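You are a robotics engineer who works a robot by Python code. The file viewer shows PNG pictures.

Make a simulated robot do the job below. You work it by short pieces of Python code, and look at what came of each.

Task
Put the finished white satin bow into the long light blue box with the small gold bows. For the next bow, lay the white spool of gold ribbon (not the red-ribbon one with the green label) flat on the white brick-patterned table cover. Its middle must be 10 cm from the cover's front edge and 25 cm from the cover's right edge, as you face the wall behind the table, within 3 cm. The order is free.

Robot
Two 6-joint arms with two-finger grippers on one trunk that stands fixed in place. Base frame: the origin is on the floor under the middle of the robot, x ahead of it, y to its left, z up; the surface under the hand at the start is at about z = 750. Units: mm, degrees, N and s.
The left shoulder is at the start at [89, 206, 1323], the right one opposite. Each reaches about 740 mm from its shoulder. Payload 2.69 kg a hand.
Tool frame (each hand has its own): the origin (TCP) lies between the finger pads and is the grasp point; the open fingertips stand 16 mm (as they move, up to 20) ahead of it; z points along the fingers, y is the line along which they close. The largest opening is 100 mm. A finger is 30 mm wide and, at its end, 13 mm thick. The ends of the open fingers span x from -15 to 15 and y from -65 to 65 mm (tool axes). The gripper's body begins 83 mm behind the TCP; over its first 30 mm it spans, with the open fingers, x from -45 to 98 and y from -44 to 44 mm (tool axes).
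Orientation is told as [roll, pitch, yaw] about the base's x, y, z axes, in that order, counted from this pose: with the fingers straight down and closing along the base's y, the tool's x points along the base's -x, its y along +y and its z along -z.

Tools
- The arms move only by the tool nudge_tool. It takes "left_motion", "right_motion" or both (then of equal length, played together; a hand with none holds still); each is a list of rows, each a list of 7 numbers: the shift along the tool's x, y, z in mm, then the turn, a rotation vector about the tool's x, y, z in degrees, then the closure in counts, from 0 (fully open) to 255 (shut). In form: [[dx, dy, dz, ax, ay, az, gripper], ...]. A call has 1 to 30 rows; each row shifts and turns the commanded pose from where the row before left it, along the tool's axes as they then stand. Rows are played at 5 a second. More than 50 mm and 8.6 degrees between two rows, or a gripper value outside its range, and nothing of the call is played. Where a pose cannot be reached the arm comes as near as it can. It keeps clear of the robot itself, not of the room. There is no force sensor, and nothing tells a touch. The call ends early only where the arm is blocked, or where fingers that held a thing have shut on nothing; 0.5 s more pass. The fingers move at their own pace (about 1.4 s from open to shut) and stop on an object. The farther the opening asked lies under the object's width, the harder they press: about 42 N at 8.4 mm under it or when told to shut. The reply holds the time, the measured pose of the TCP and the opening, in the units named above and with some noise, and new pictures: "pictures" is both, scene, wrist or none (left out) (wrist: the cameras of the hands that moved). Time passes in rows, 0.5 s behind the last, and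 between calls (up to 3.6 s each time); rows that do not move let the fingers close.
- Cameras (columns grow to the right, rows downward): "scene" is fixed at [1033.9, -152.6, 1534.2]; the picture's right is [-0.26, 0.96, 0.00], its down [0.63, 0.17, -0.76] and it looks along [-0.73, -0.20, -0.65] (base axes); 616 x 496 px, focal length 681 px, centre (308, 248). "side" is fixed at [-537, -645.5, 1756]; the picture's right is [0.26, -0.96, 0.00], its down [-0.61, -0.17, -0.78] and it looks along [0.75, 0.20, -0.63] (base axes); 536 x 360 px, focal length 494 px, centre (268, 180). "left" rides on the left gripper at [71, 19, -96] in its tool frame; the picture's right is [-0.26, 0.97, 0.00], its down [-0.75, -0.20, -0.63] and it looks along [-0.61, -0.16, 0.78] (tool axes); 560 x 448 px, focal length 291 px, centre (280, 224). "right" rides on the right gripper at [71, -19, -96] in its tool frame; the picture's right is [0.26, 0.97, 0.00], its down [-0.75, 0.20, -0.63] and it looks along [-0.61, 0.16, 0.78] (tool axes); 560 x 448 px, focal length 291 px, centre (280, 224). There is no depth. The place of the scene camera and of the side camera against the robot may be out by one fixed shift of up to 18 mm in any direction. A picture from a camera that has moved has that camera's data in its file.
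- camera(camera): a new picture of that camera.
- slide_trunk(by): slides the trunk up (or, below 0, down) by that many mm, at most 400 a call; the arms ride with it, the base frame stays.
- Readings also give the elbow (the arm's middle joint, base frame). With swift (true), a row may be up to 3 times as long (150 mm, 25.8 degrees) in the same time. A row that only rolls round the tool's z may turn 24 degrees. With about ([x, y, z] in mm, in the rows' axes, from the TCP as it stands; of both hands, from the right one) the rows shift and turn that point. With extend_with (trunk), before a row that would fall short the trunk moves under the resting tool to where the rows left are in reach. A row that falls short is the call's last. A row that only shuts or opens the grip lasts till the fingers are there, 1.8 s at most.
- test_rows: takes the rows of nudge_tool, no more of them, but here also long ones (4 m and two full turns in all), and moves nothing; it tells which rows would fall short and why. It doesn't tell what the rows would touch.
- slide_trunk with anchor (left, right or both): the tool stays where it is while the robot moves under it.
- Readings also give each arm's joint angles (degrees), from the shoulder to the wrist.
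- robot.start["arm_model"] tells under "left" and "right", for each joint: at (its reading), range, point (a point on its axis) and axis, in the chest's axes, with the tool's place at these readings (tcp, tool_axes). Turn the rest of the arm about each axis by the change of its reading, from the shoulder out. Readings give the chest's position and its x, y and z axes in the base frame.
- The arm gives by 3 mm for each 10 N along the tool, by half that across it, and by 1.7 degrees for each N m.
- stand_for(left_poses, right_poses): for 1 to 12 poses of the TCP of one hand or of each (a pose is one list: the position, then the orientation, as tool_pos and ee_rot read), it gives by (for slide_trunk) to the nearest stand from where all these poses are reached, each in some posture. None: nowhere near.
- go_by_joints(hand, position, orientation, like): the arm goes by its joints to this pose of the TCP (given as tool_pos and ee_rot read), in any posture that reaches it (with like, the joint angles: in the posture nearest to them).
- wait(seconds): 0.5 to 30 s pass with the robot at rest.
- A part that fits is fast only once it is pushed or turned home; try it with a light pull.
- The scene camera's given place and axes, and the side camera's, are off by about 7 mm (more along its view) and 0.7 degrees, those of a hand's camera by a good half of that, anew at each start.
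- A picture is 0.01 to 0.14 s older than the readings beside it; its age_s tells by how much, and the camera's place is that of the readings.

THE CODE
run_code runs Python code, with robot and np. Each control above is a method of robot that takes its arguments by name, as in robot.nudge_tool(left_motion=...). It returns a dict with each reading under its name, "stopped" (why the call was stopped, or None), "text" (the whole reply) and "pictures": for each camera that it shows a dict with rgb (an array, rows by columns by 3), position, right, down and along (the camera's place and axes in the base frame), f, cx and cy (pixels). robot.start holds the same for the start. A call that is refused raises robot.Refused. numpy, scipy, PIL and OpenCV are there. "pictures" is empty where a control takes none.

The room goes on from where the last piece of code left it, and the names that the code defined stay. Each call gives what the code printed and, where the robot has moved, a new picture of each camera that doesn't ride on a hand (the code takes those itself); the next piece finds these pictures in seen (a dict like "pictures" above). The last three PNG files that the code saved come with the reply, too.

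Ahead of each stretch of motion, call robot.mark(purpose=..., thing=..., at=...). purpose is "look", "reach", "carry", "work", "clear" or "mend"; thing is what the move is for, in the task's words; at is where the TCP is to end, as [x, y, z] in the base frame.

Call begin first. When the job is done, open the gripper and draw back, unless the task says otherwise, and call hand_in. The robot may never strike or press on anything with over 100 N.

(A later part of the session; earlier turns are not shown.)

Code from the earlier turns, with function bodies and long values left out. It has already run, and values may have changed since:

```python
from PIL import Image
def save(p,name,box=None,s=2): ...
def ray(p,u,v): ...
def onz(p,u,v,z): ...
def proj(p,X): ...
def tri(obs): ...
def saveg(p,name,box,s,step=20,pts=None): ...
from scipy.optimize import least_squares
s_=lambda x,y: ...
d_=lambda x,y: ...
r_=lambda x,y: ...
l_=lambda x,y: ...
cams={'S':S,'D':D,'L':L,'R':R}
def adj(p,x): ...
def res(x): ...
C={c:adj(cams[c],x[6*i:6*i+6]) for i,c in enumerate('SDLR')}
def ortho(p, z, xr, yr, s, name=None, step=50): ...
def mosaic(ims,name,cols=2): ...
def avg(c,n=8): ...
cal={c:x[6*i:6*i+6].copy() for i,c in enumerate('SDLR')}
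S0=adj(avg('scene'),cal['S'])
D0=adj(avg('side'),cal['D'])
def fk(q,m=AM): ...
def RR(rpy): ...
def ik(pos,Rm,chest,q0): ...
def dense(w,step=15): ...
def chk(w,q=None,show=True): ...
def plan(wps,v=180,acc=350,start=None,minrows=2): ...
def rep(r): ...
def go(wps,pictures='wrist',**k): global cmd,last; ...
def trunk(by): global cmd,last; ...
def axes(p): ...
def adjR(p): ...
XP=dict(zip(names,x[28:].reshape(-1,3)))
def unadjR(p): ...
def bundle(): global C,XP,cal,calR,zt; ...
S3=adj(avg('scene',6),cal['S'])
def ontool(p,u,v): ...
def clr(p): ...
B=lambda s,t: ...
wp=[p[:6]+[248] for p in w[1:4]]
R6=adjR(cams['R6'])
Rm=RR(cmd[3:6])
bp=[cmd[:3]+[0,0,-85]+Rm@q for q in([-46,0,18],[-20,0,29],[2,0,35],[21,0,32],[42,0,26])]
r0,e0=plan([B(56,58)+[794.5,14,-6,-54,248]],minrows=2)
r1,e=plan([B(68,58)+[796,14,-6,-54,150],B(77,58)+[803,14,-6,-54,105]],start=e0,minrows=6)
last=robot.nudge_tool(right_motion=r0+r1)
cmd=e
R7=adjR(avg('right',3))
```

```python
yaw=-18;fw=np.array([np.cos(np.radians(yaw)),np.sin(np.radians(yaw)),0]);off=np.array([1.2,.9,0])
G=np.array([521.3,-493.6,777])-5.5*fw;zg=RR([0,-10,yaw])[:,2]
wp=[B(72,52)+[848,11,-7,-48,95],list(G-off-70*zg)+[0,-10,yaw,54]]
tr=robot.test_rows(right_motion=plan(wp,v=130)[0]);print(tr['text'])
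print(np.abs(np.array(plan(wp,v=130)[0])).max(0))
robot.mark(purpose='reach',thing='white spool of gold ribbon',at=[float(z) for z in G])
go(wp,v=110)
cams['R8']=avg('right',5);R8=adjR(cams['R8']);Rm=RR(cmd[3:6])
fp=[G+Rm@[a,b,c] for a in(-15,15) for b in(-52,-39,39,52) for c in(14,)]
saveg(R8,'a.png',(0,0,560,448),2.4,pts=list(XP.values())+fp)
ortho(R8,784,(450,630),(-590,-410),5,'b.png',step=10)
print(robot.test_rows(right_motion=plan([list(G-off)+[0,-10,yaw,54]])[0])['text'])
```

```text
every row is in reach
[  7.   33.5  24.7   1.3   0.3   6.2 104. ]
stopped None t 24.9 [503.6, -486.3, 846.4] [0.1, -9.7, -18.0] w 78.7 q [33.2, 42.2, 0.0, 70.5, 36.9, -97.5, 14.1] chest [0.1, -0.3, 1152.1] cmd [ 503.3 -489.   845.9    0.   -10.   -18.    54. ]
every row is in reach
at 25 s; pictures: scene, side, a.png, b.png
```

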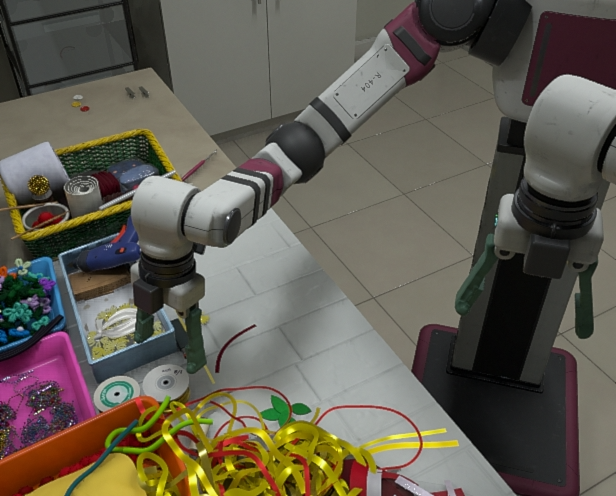

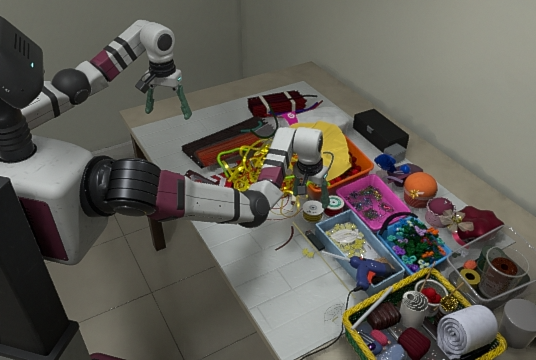

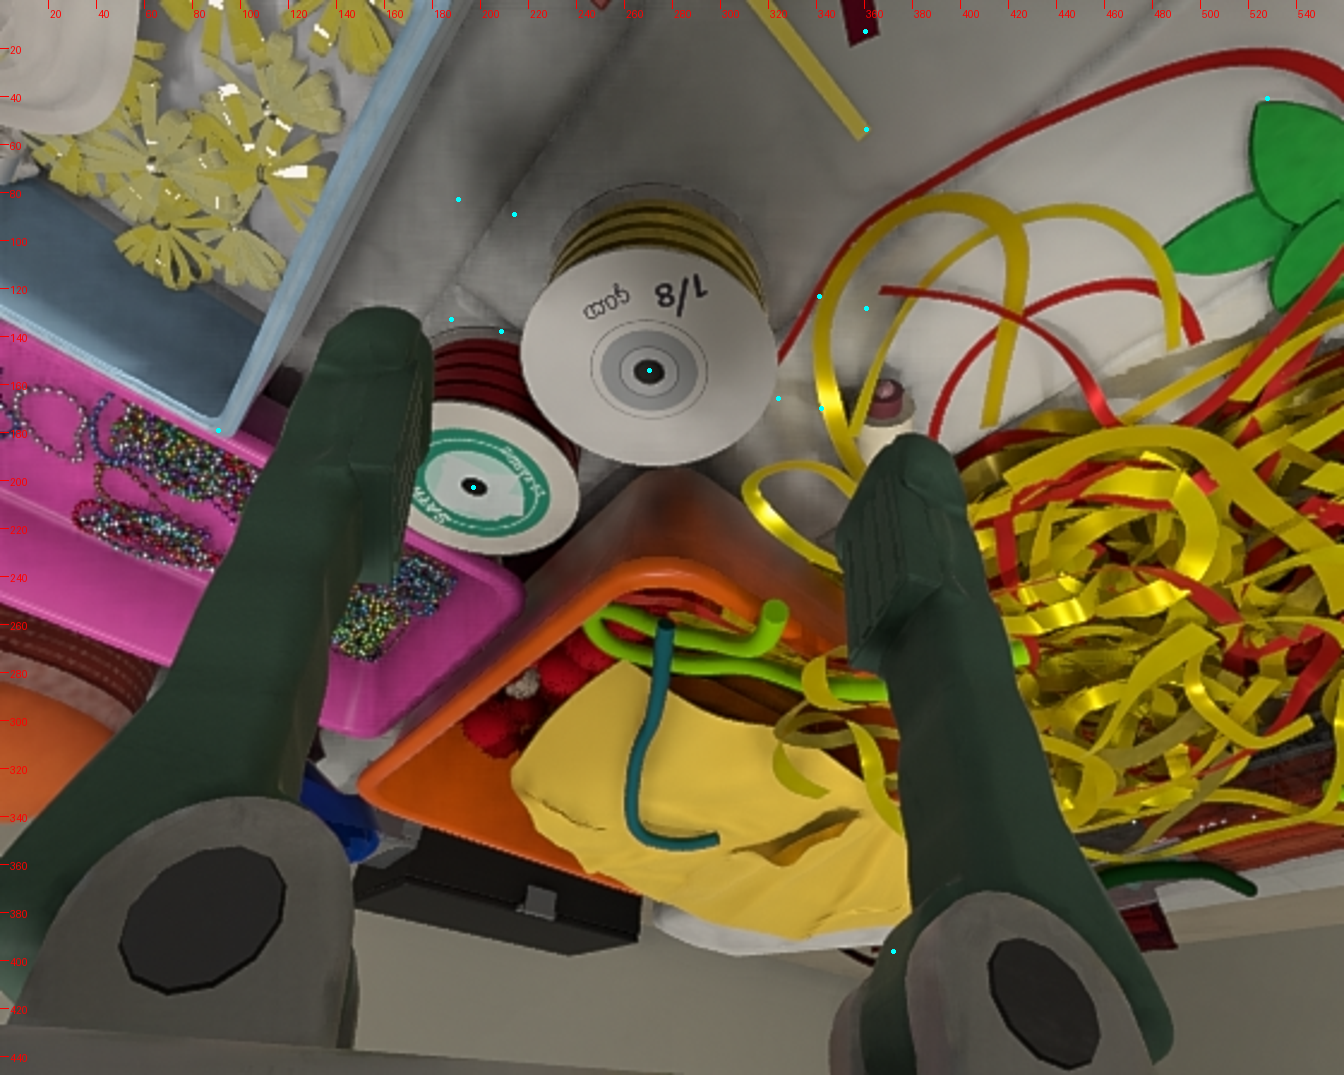

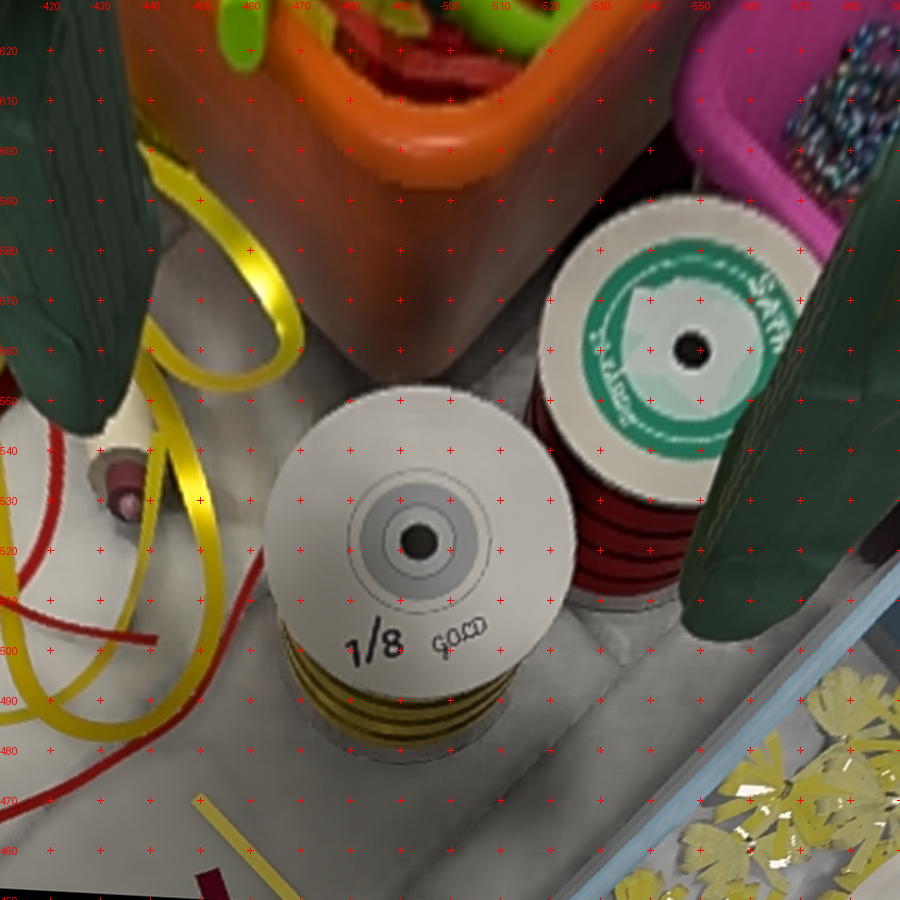

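```python
G=np.array([521.5,-493.8,781.5])-5.5*fw;off=np.array([1.0,1.3,0])
r0,e0=plan([list(G-off)+[0,-10,yaw,60]],v=90,acc=200)
last=robot.nudge_tool(right_motion=r0+[[0,0,0,0,0,0,60],[0,0,0,0,0,0,114]]);cmd=e0;cmd[6]=114;rep(last)
cams['R9']=avg('right',5);R9=adjR(cams['R9']);saveg(R9,'a.png',(0,0,560,448),2,pts=[XP['gs'],XP['rs']])
S4=adj(avg('scene',6),cal['S']);saveg(S4,'b.png',(80,280,260,440),5)
Sx=adj({**cams['S'],'rgb':S0['rgb']},cal['S']);Dx=adj({**cams['D'],'rgb':D0['rgb']},cal['D'])
mosaic([ortho(p,750,(0,400),(-680,-260),1.6,step=20) for p in (Sx,Dx)],'c.png')
```

```text
stopped None t 27.9 [517.6, -491.3, 781.5] [-0.1, -9.9, -18.1] w 62.9 q [37.1, 36.7, 0.0, 50.5, 31.2, -83.0, 6.1] chest [0.0, -0.1, 1152.1] cmd [ 515.3 -493.4  781.5    0.   -10.   -18.   114. ]
at 28 s; pictures: scene, side, a.png, b.png, c.png
```

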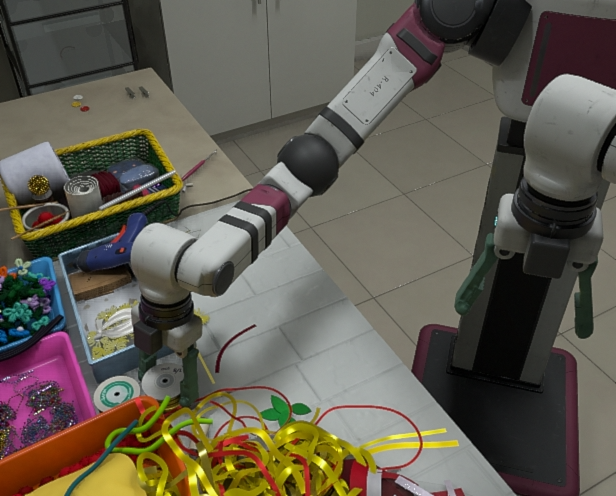

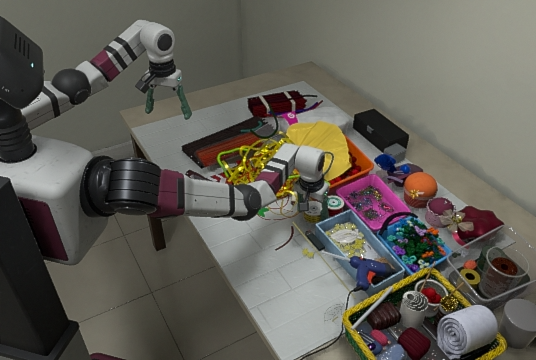

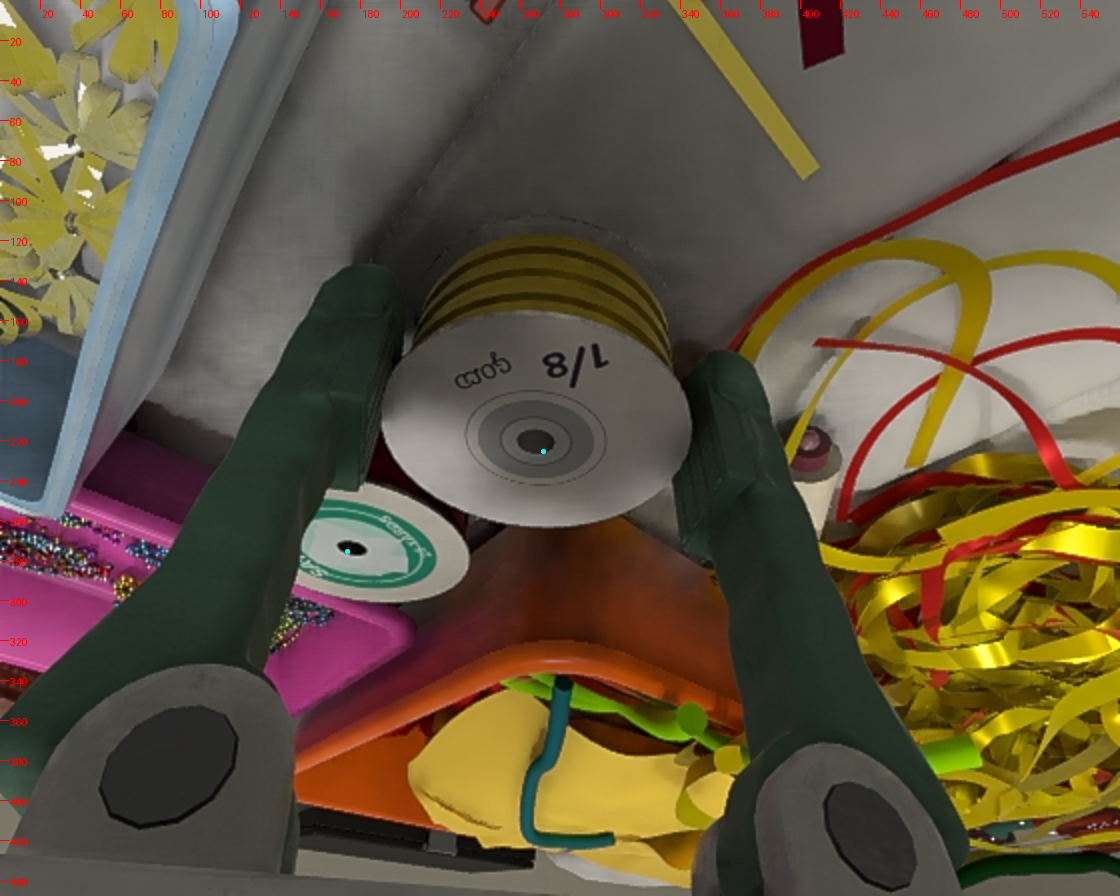

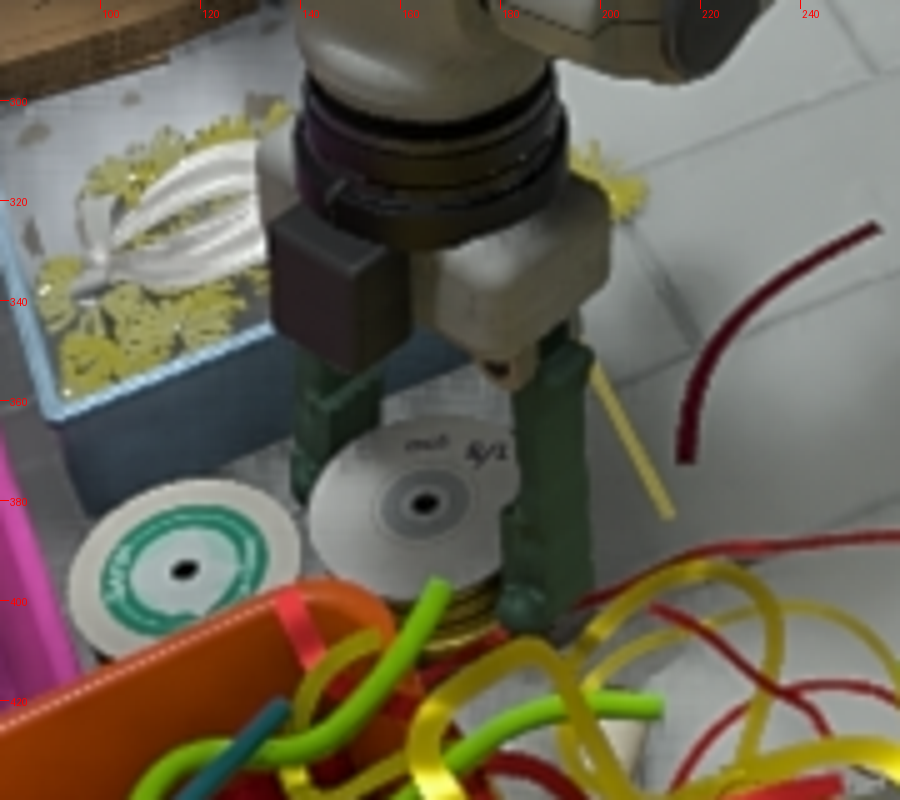

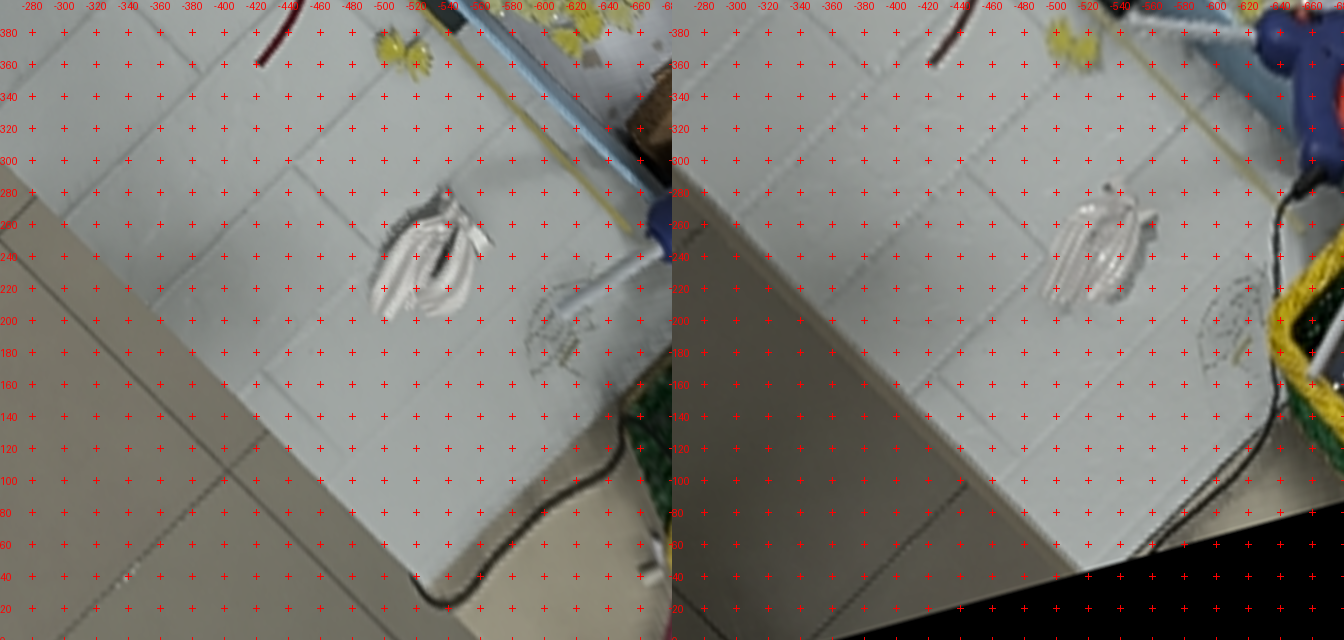

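```python
T=np.array([281,-420.4,781.5])-4*fw-off
wp=[list(cmd[:3]-38*zg+[-3,2,0])+[0,-10,yaw,114],[440,-468,838,0,-10,yaw,114],[305,-428,822,0,-10,yaw,114],list(T+[0,0,16])+[0,-10,yaw,114]]
tr=robot.test_rows(right_motion=plan(wp,v=150,acc=200)[0]);print(tr['text'])
if 'every row' in tr['text']:
    robot.mark(purpose='carry',thing='white spool of gold ribbon',at=[float(z) for z in T+off])
    go(wp,v=150,acc=200)
    cams['R10']=avg('right',6);R10=adjR(cams['R10']);saveg(R10,'a.png',(160,80,380,290),5)
    S5=adj(avg('scene',6),cal['S']);saveg(S5,'b.png',(230,220,340,330),8)
    saveg(R9,'c.png',(160,80,380,290),5)
```

```text
every row is in reach
stopped None t 31.1 [277.2, -420.3, 796.8] [-0.2, -10.0, -18.1] w 62.9 q [-22.8, 54.0, 0.0, 131.6, 43.1, -87.2, 44.2] chest [0.0, -0.1, 1152.1] cmd [ 276.2 -420.5  797.5    0.   -10.   -18.   114. ]
at 31 s; pictures: scene, side, a.png, b.png, c.png
```

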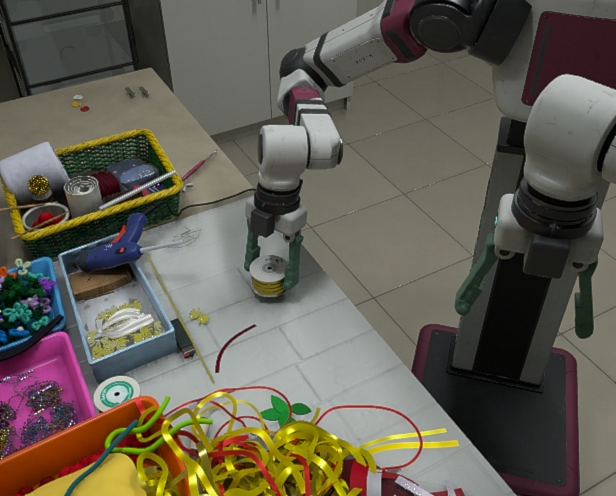

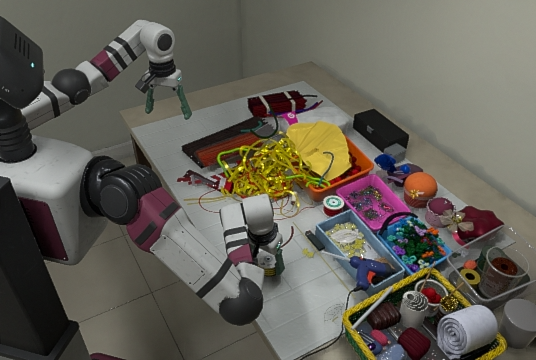

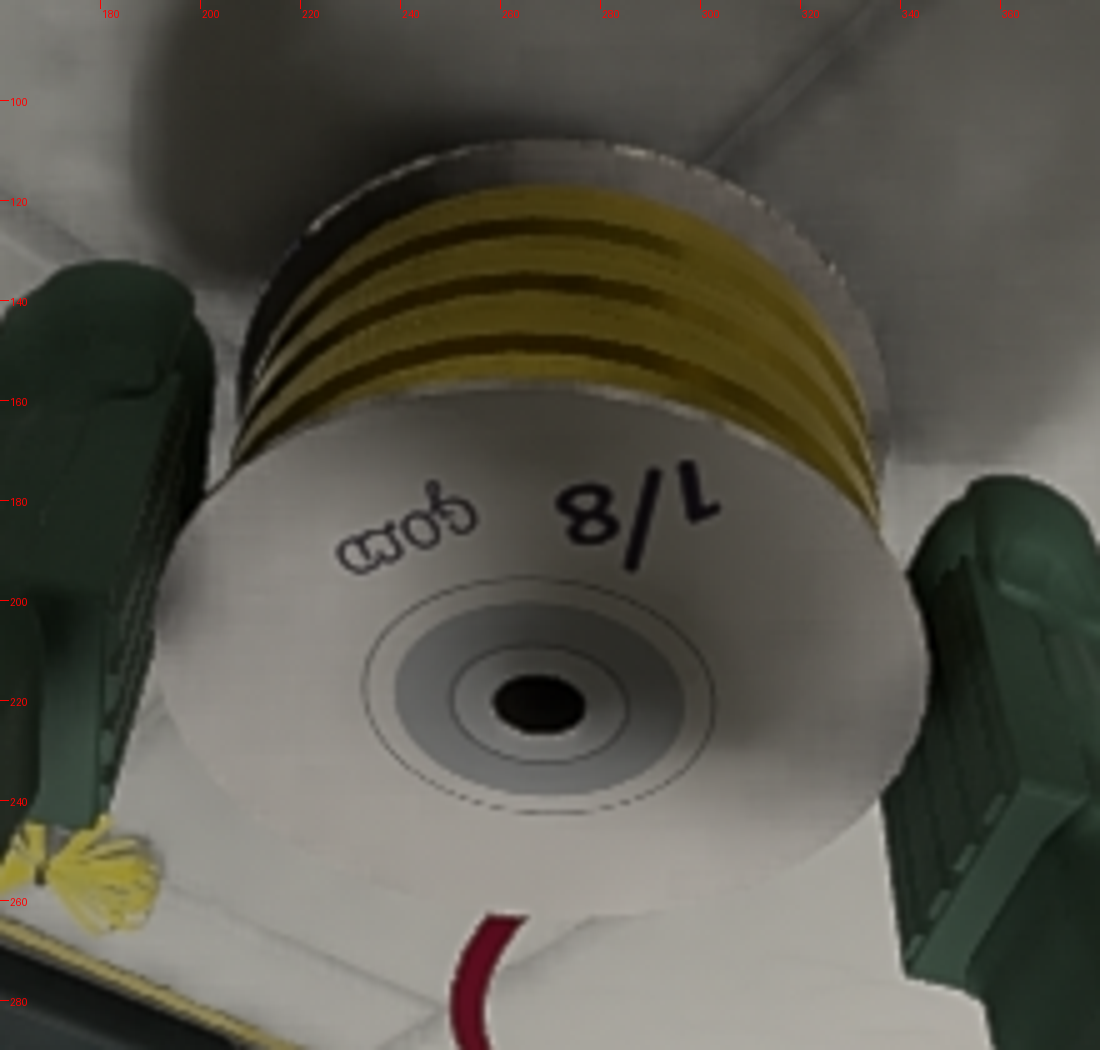

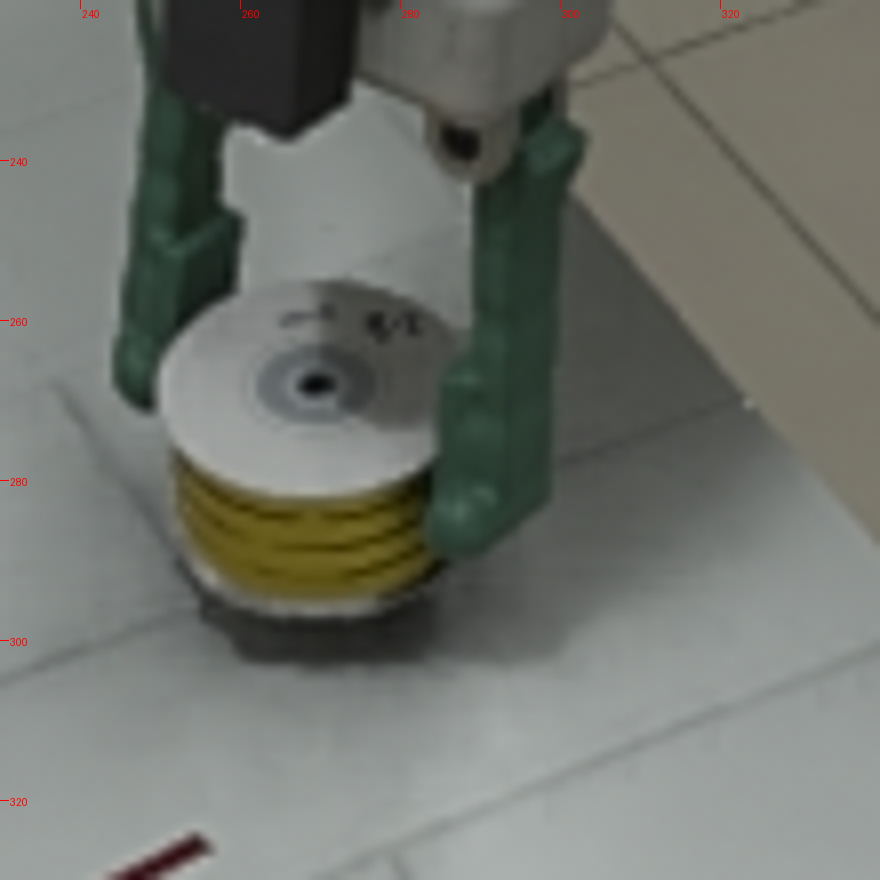

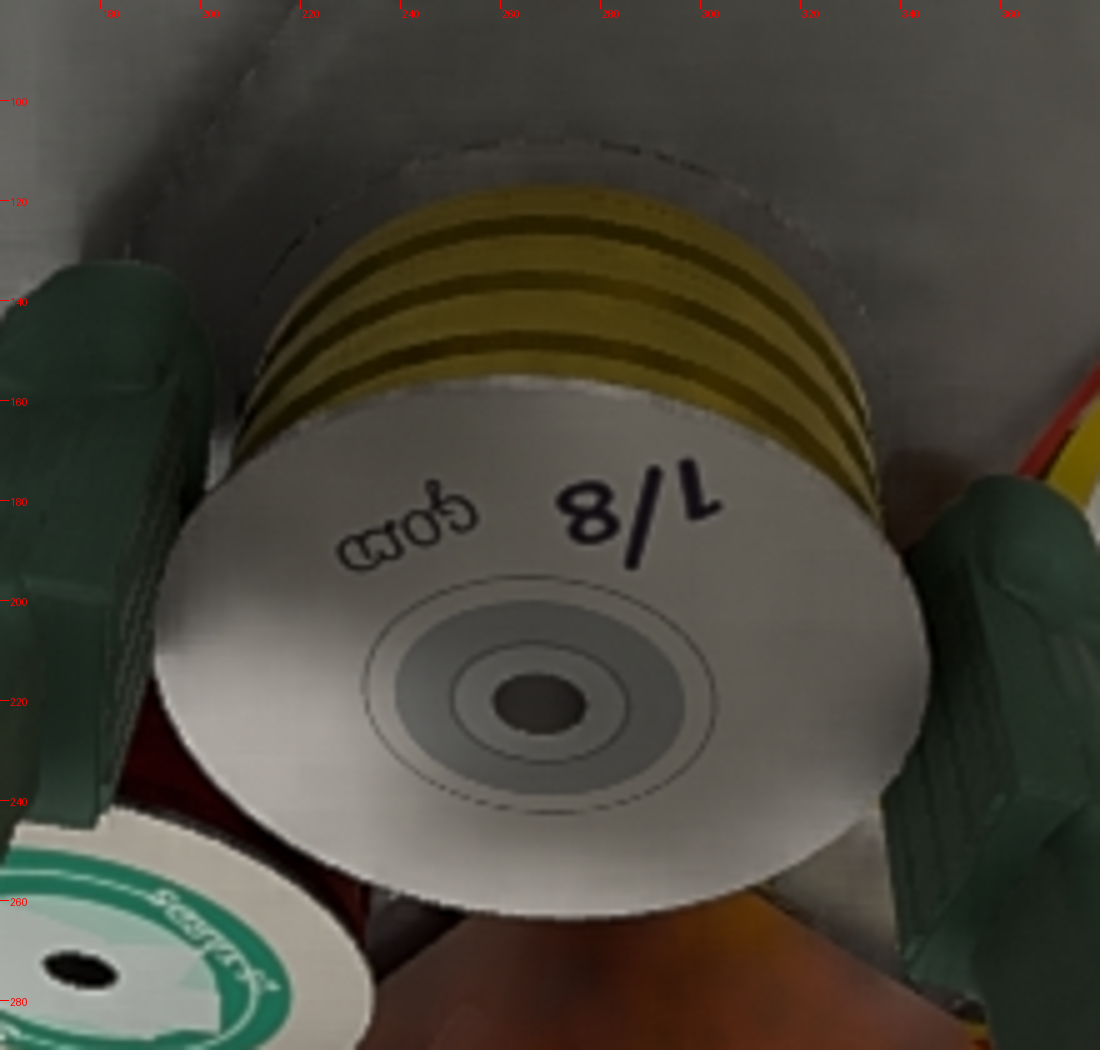

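```python
top=[(160+u/5,80+v/5) for u,v in[(515,380),(350,403),(232,468),(700,412),(878,530),(930,660),(880,790),(580,918),(300,837),(156,650),(750,886)]]
bot=[(160+u/5,80+v/5) for u,v in[(550,138),(400,168),(312,230),(700,166),(835,270),(887,420),(238,390)]]
def f(z):
    c=z[:3];n=np.array([z[3],z[4],1]);n/=np.linalg.norm(n);r=[]
    for pts,h in((top,0),(bot,z[5])):
        for u,v in pts:
            o_,d=ray(R10,u,v);cc=c-h*n;X=o_+d*((cc-o_)@n)/(d@n);r.append(np.linalg.norm(X-cc)-31.4)
    r+=list((proj(R10,c)-[160+540/5,80+704/5])*.5)+[(z[5]-33.5)*.5]
    return r
s=least_squares(f,[281,-420,800,0,0,34]);print(s.x[:3],np.degrees(s.x[3:5]),s.x[5],s.fun)
print(tri([(R10,160+540/5,80+704/5),(S5,230+317/8,220+384/8)]))
```

```text
[ 282.2 -422.6  797.4] [-1.   0.2] 33.61725932158549 [-0.1  0.1  0.1 -0.   0.1  0.2 -0.3  0.3 -0.9 -0.   0.3  0.   0.1 -0.1
  0.2 -0.2 -0.3  0.4  0.1 -0.5  0.1]
(array([ 280.2, -422.5,  799.7]), [array([-0.6,  0.1]), array([0.1, 0.1])])
at 31 s; pictures: none, as the robot has not moved
```

```python
go([list(cmd[:3]+[0,1.5,-16])+[0,-10,yaw,114]],v=40,acc=100)
robot.mark(purpose='clear',thing='white spool of gold ribbon',at=[277,-419,921])
last=robot.nudge_tool(right_motion=[[0,0,0,0,0,0,10]]);cmd[6]=10;rep(last)
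if last['right_width']>85:
    trunk(140)
R11=adjR(avg('right',5));S6=adj(avg('scene',8),cal['S']);D6=adj(avg('side',8),cal['D'])
saveg(R11,'a.png',(0,0,560,448),2,pts=XP.values())
saveg(S6,'b.png',(0,150,380,450),3.4)
df=np.abs(S6['rgb'].astype(int)-S0['rgb'].astype(int)).clip(0,85)*3
Image.fromarray(df.astype('u1')).resize((1232,992)).save('c.png')
```

```text
stopped None t 32.4 [277.2, -418.0, 782.8] [-0.1, -9.9, -18.1] w 62.9 q [-21.8, 48.7, 0.0, 129.4, 39.5, -88.7, 40.3] chest [0.1, -0.2, 1152.1] cmd [ 276.2 -419.   781.5    0.   -10.   -18.   114. ]
stopped None t 33.3 [277.3, -418.1, 782.6] [-0.1, -9.9, -18.1] w 95.9 q [-21.7, 48.6, 0.0, 129.3, 39.5, -88.7, 40.2] chest [0.1, -0.1, 1152.1] cmd [ 276.2 -419.   781.5    0.   -10.   -18.    10. ]
stopped None t 35.6 [277.5, -417.6, 920.4] [-0.1, -9.9, -18.1] w 95.9 q [-21.8, 48.4, 0.0, 129.3, 39.3, -88.7, 40.1] chest [-1.0, -0.5, 1293.4] cmd [ 276.2 -419.   921.5    0.   -10.   -18.    10. ]
at 36 s; pictures: scene, side, a.png, b.png, c.png
```

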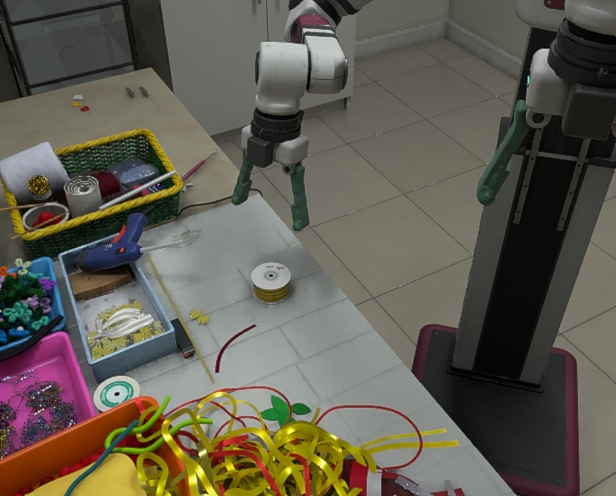

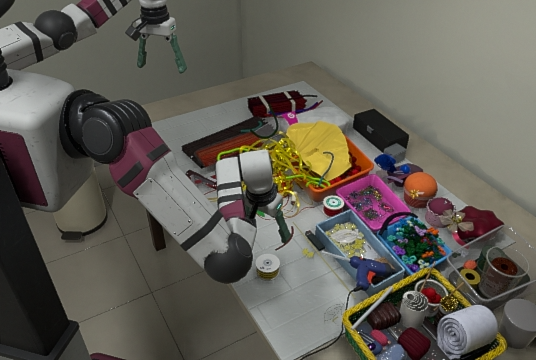

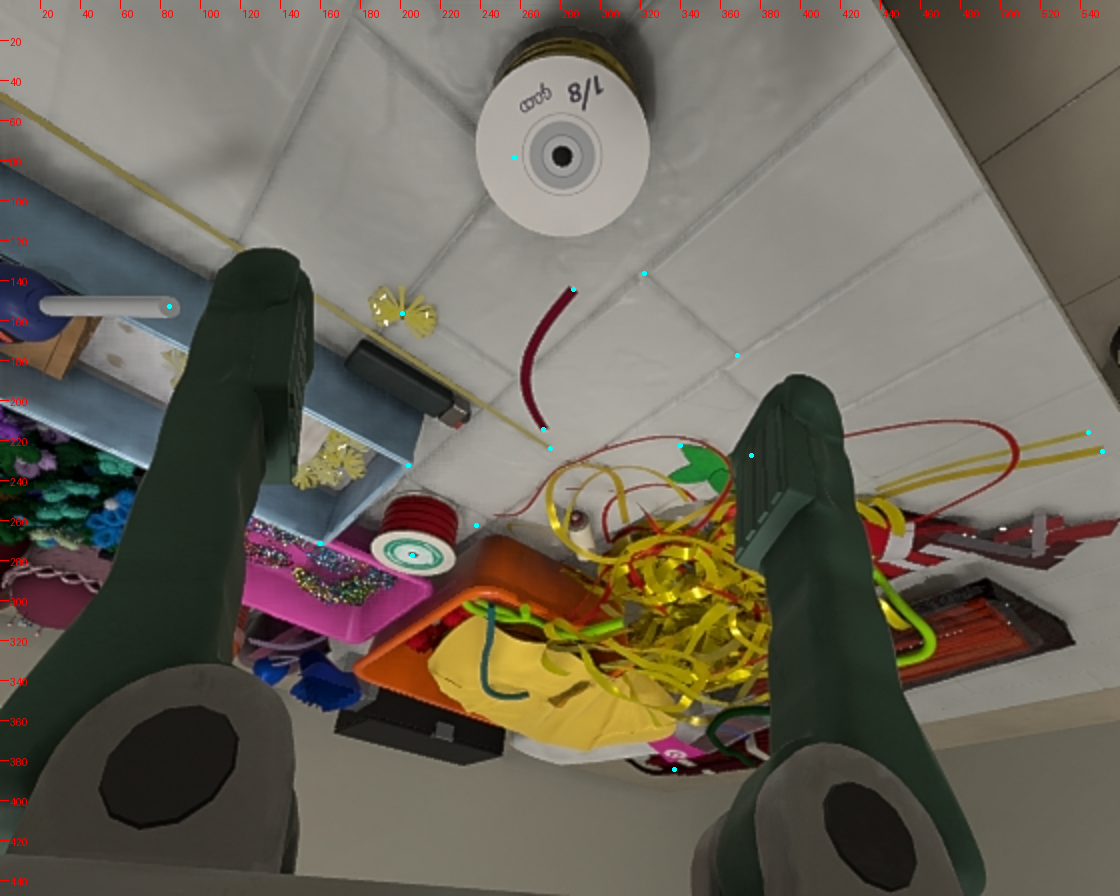

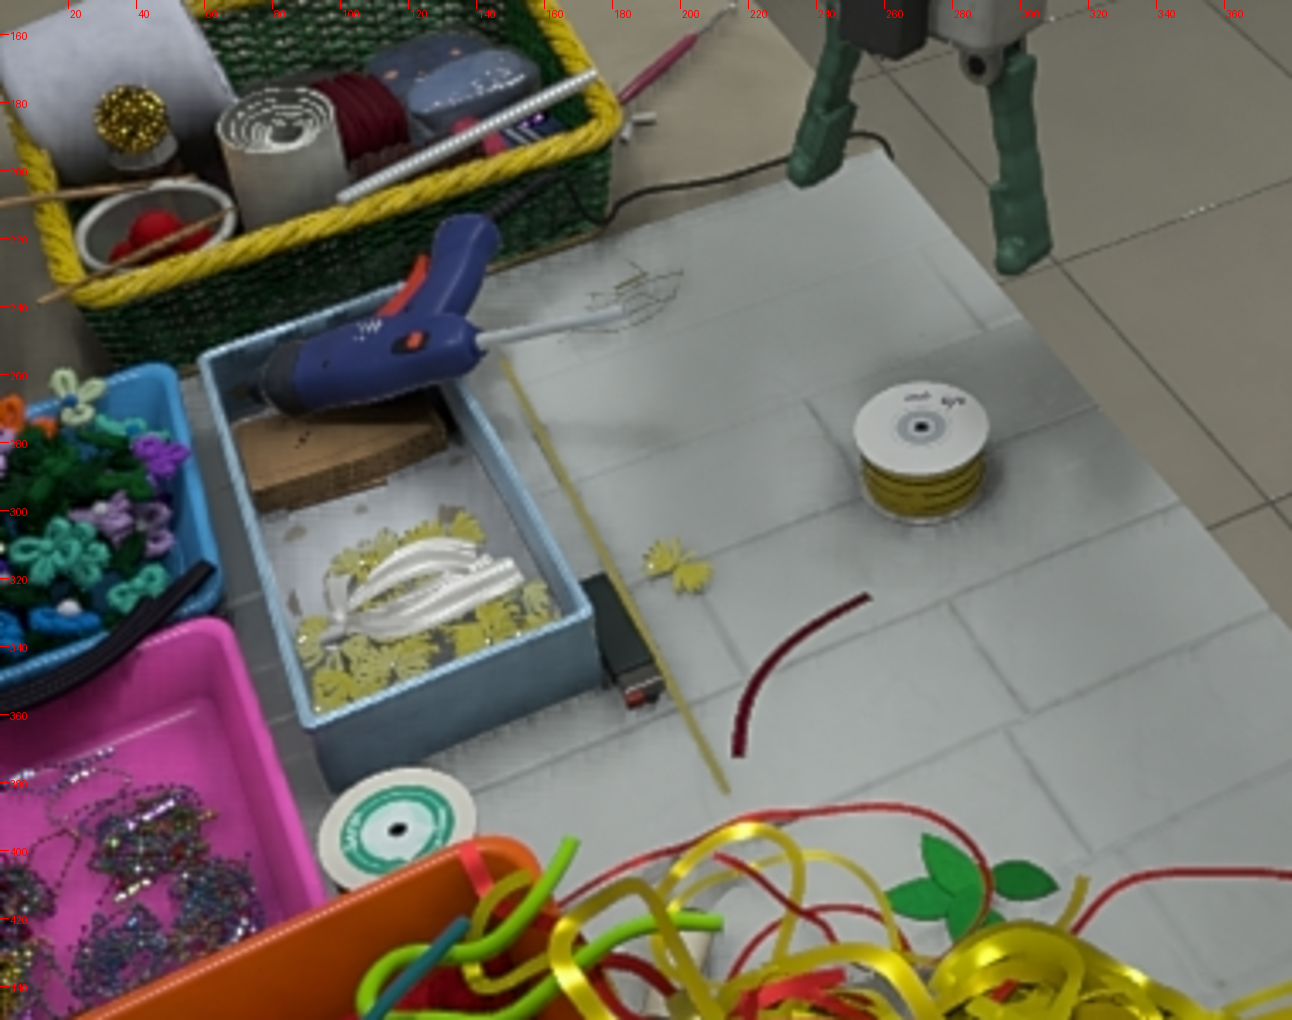

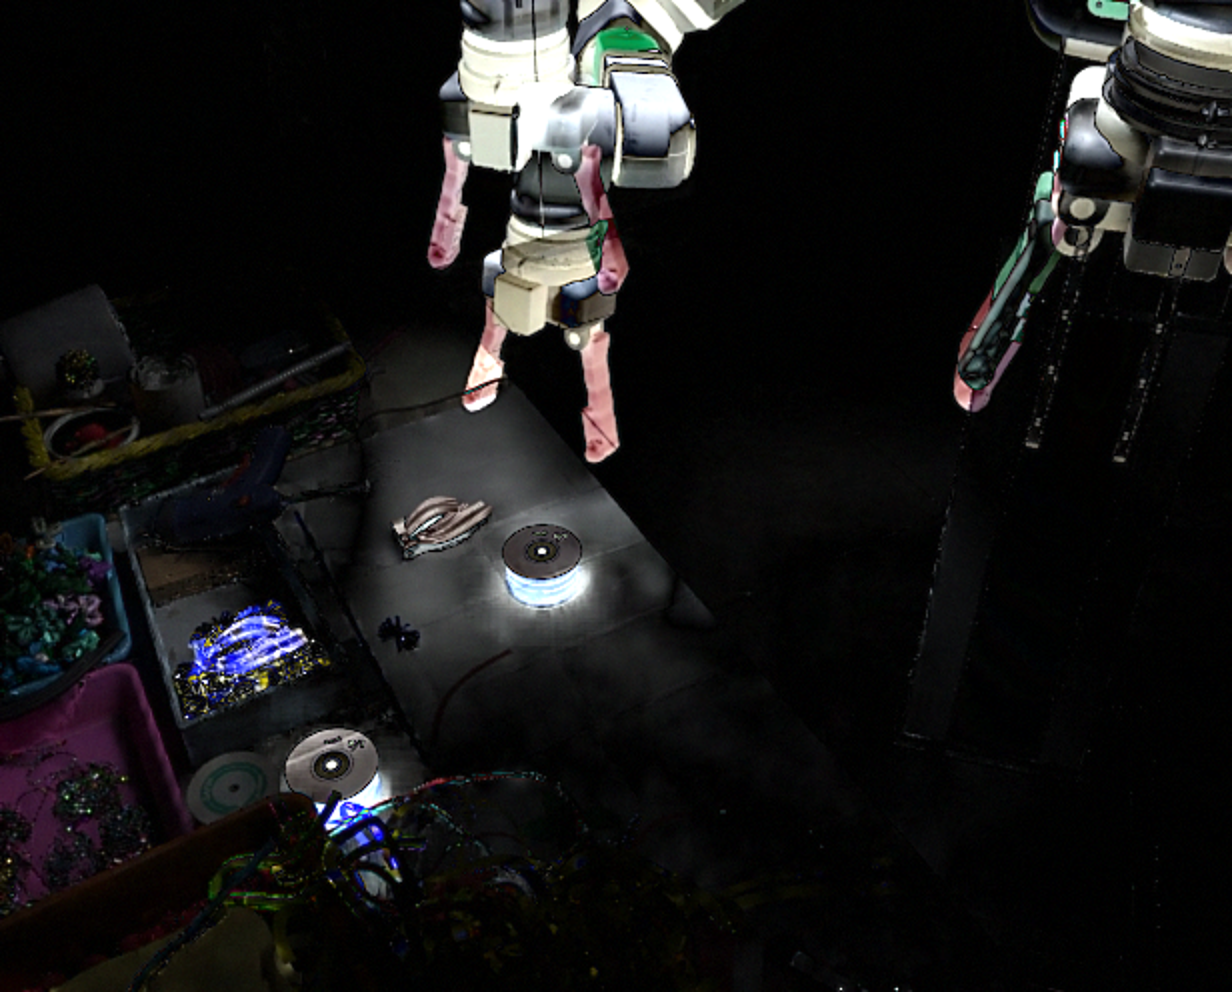

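```python
c,e=tri([(R11,281,78),(S6,921/3.4,150+427/3.4)]);print(c,e)
q=lambda u,v:onz(S6,u/3.4,150+v/3.4,750)[:2]
def dist(a,b):
    d=(b-a)/np.linalg.norm(b-a);w=c[:2]-a;return abs(d[0]*w[1]-d[1]*w[0])
print('front',dist(q(882,151),q(1290,631)),dist(onz(R11,440,0,750)[:2],onz(R11,560,211,750)[:2]),'right',dist(q(882,151),q(600,238)))
```

```text
[ 281.1 -421.2  784.6] [array([ 0.2, -0.1]), array([-0.2,  0. ])]
front 99.67749836604749 101.29326861991956 right 250.0348231942579
at 36 s; pictures: none, as the robot has not moved
```

Request:
hand_in()

```text
Handed in.
```

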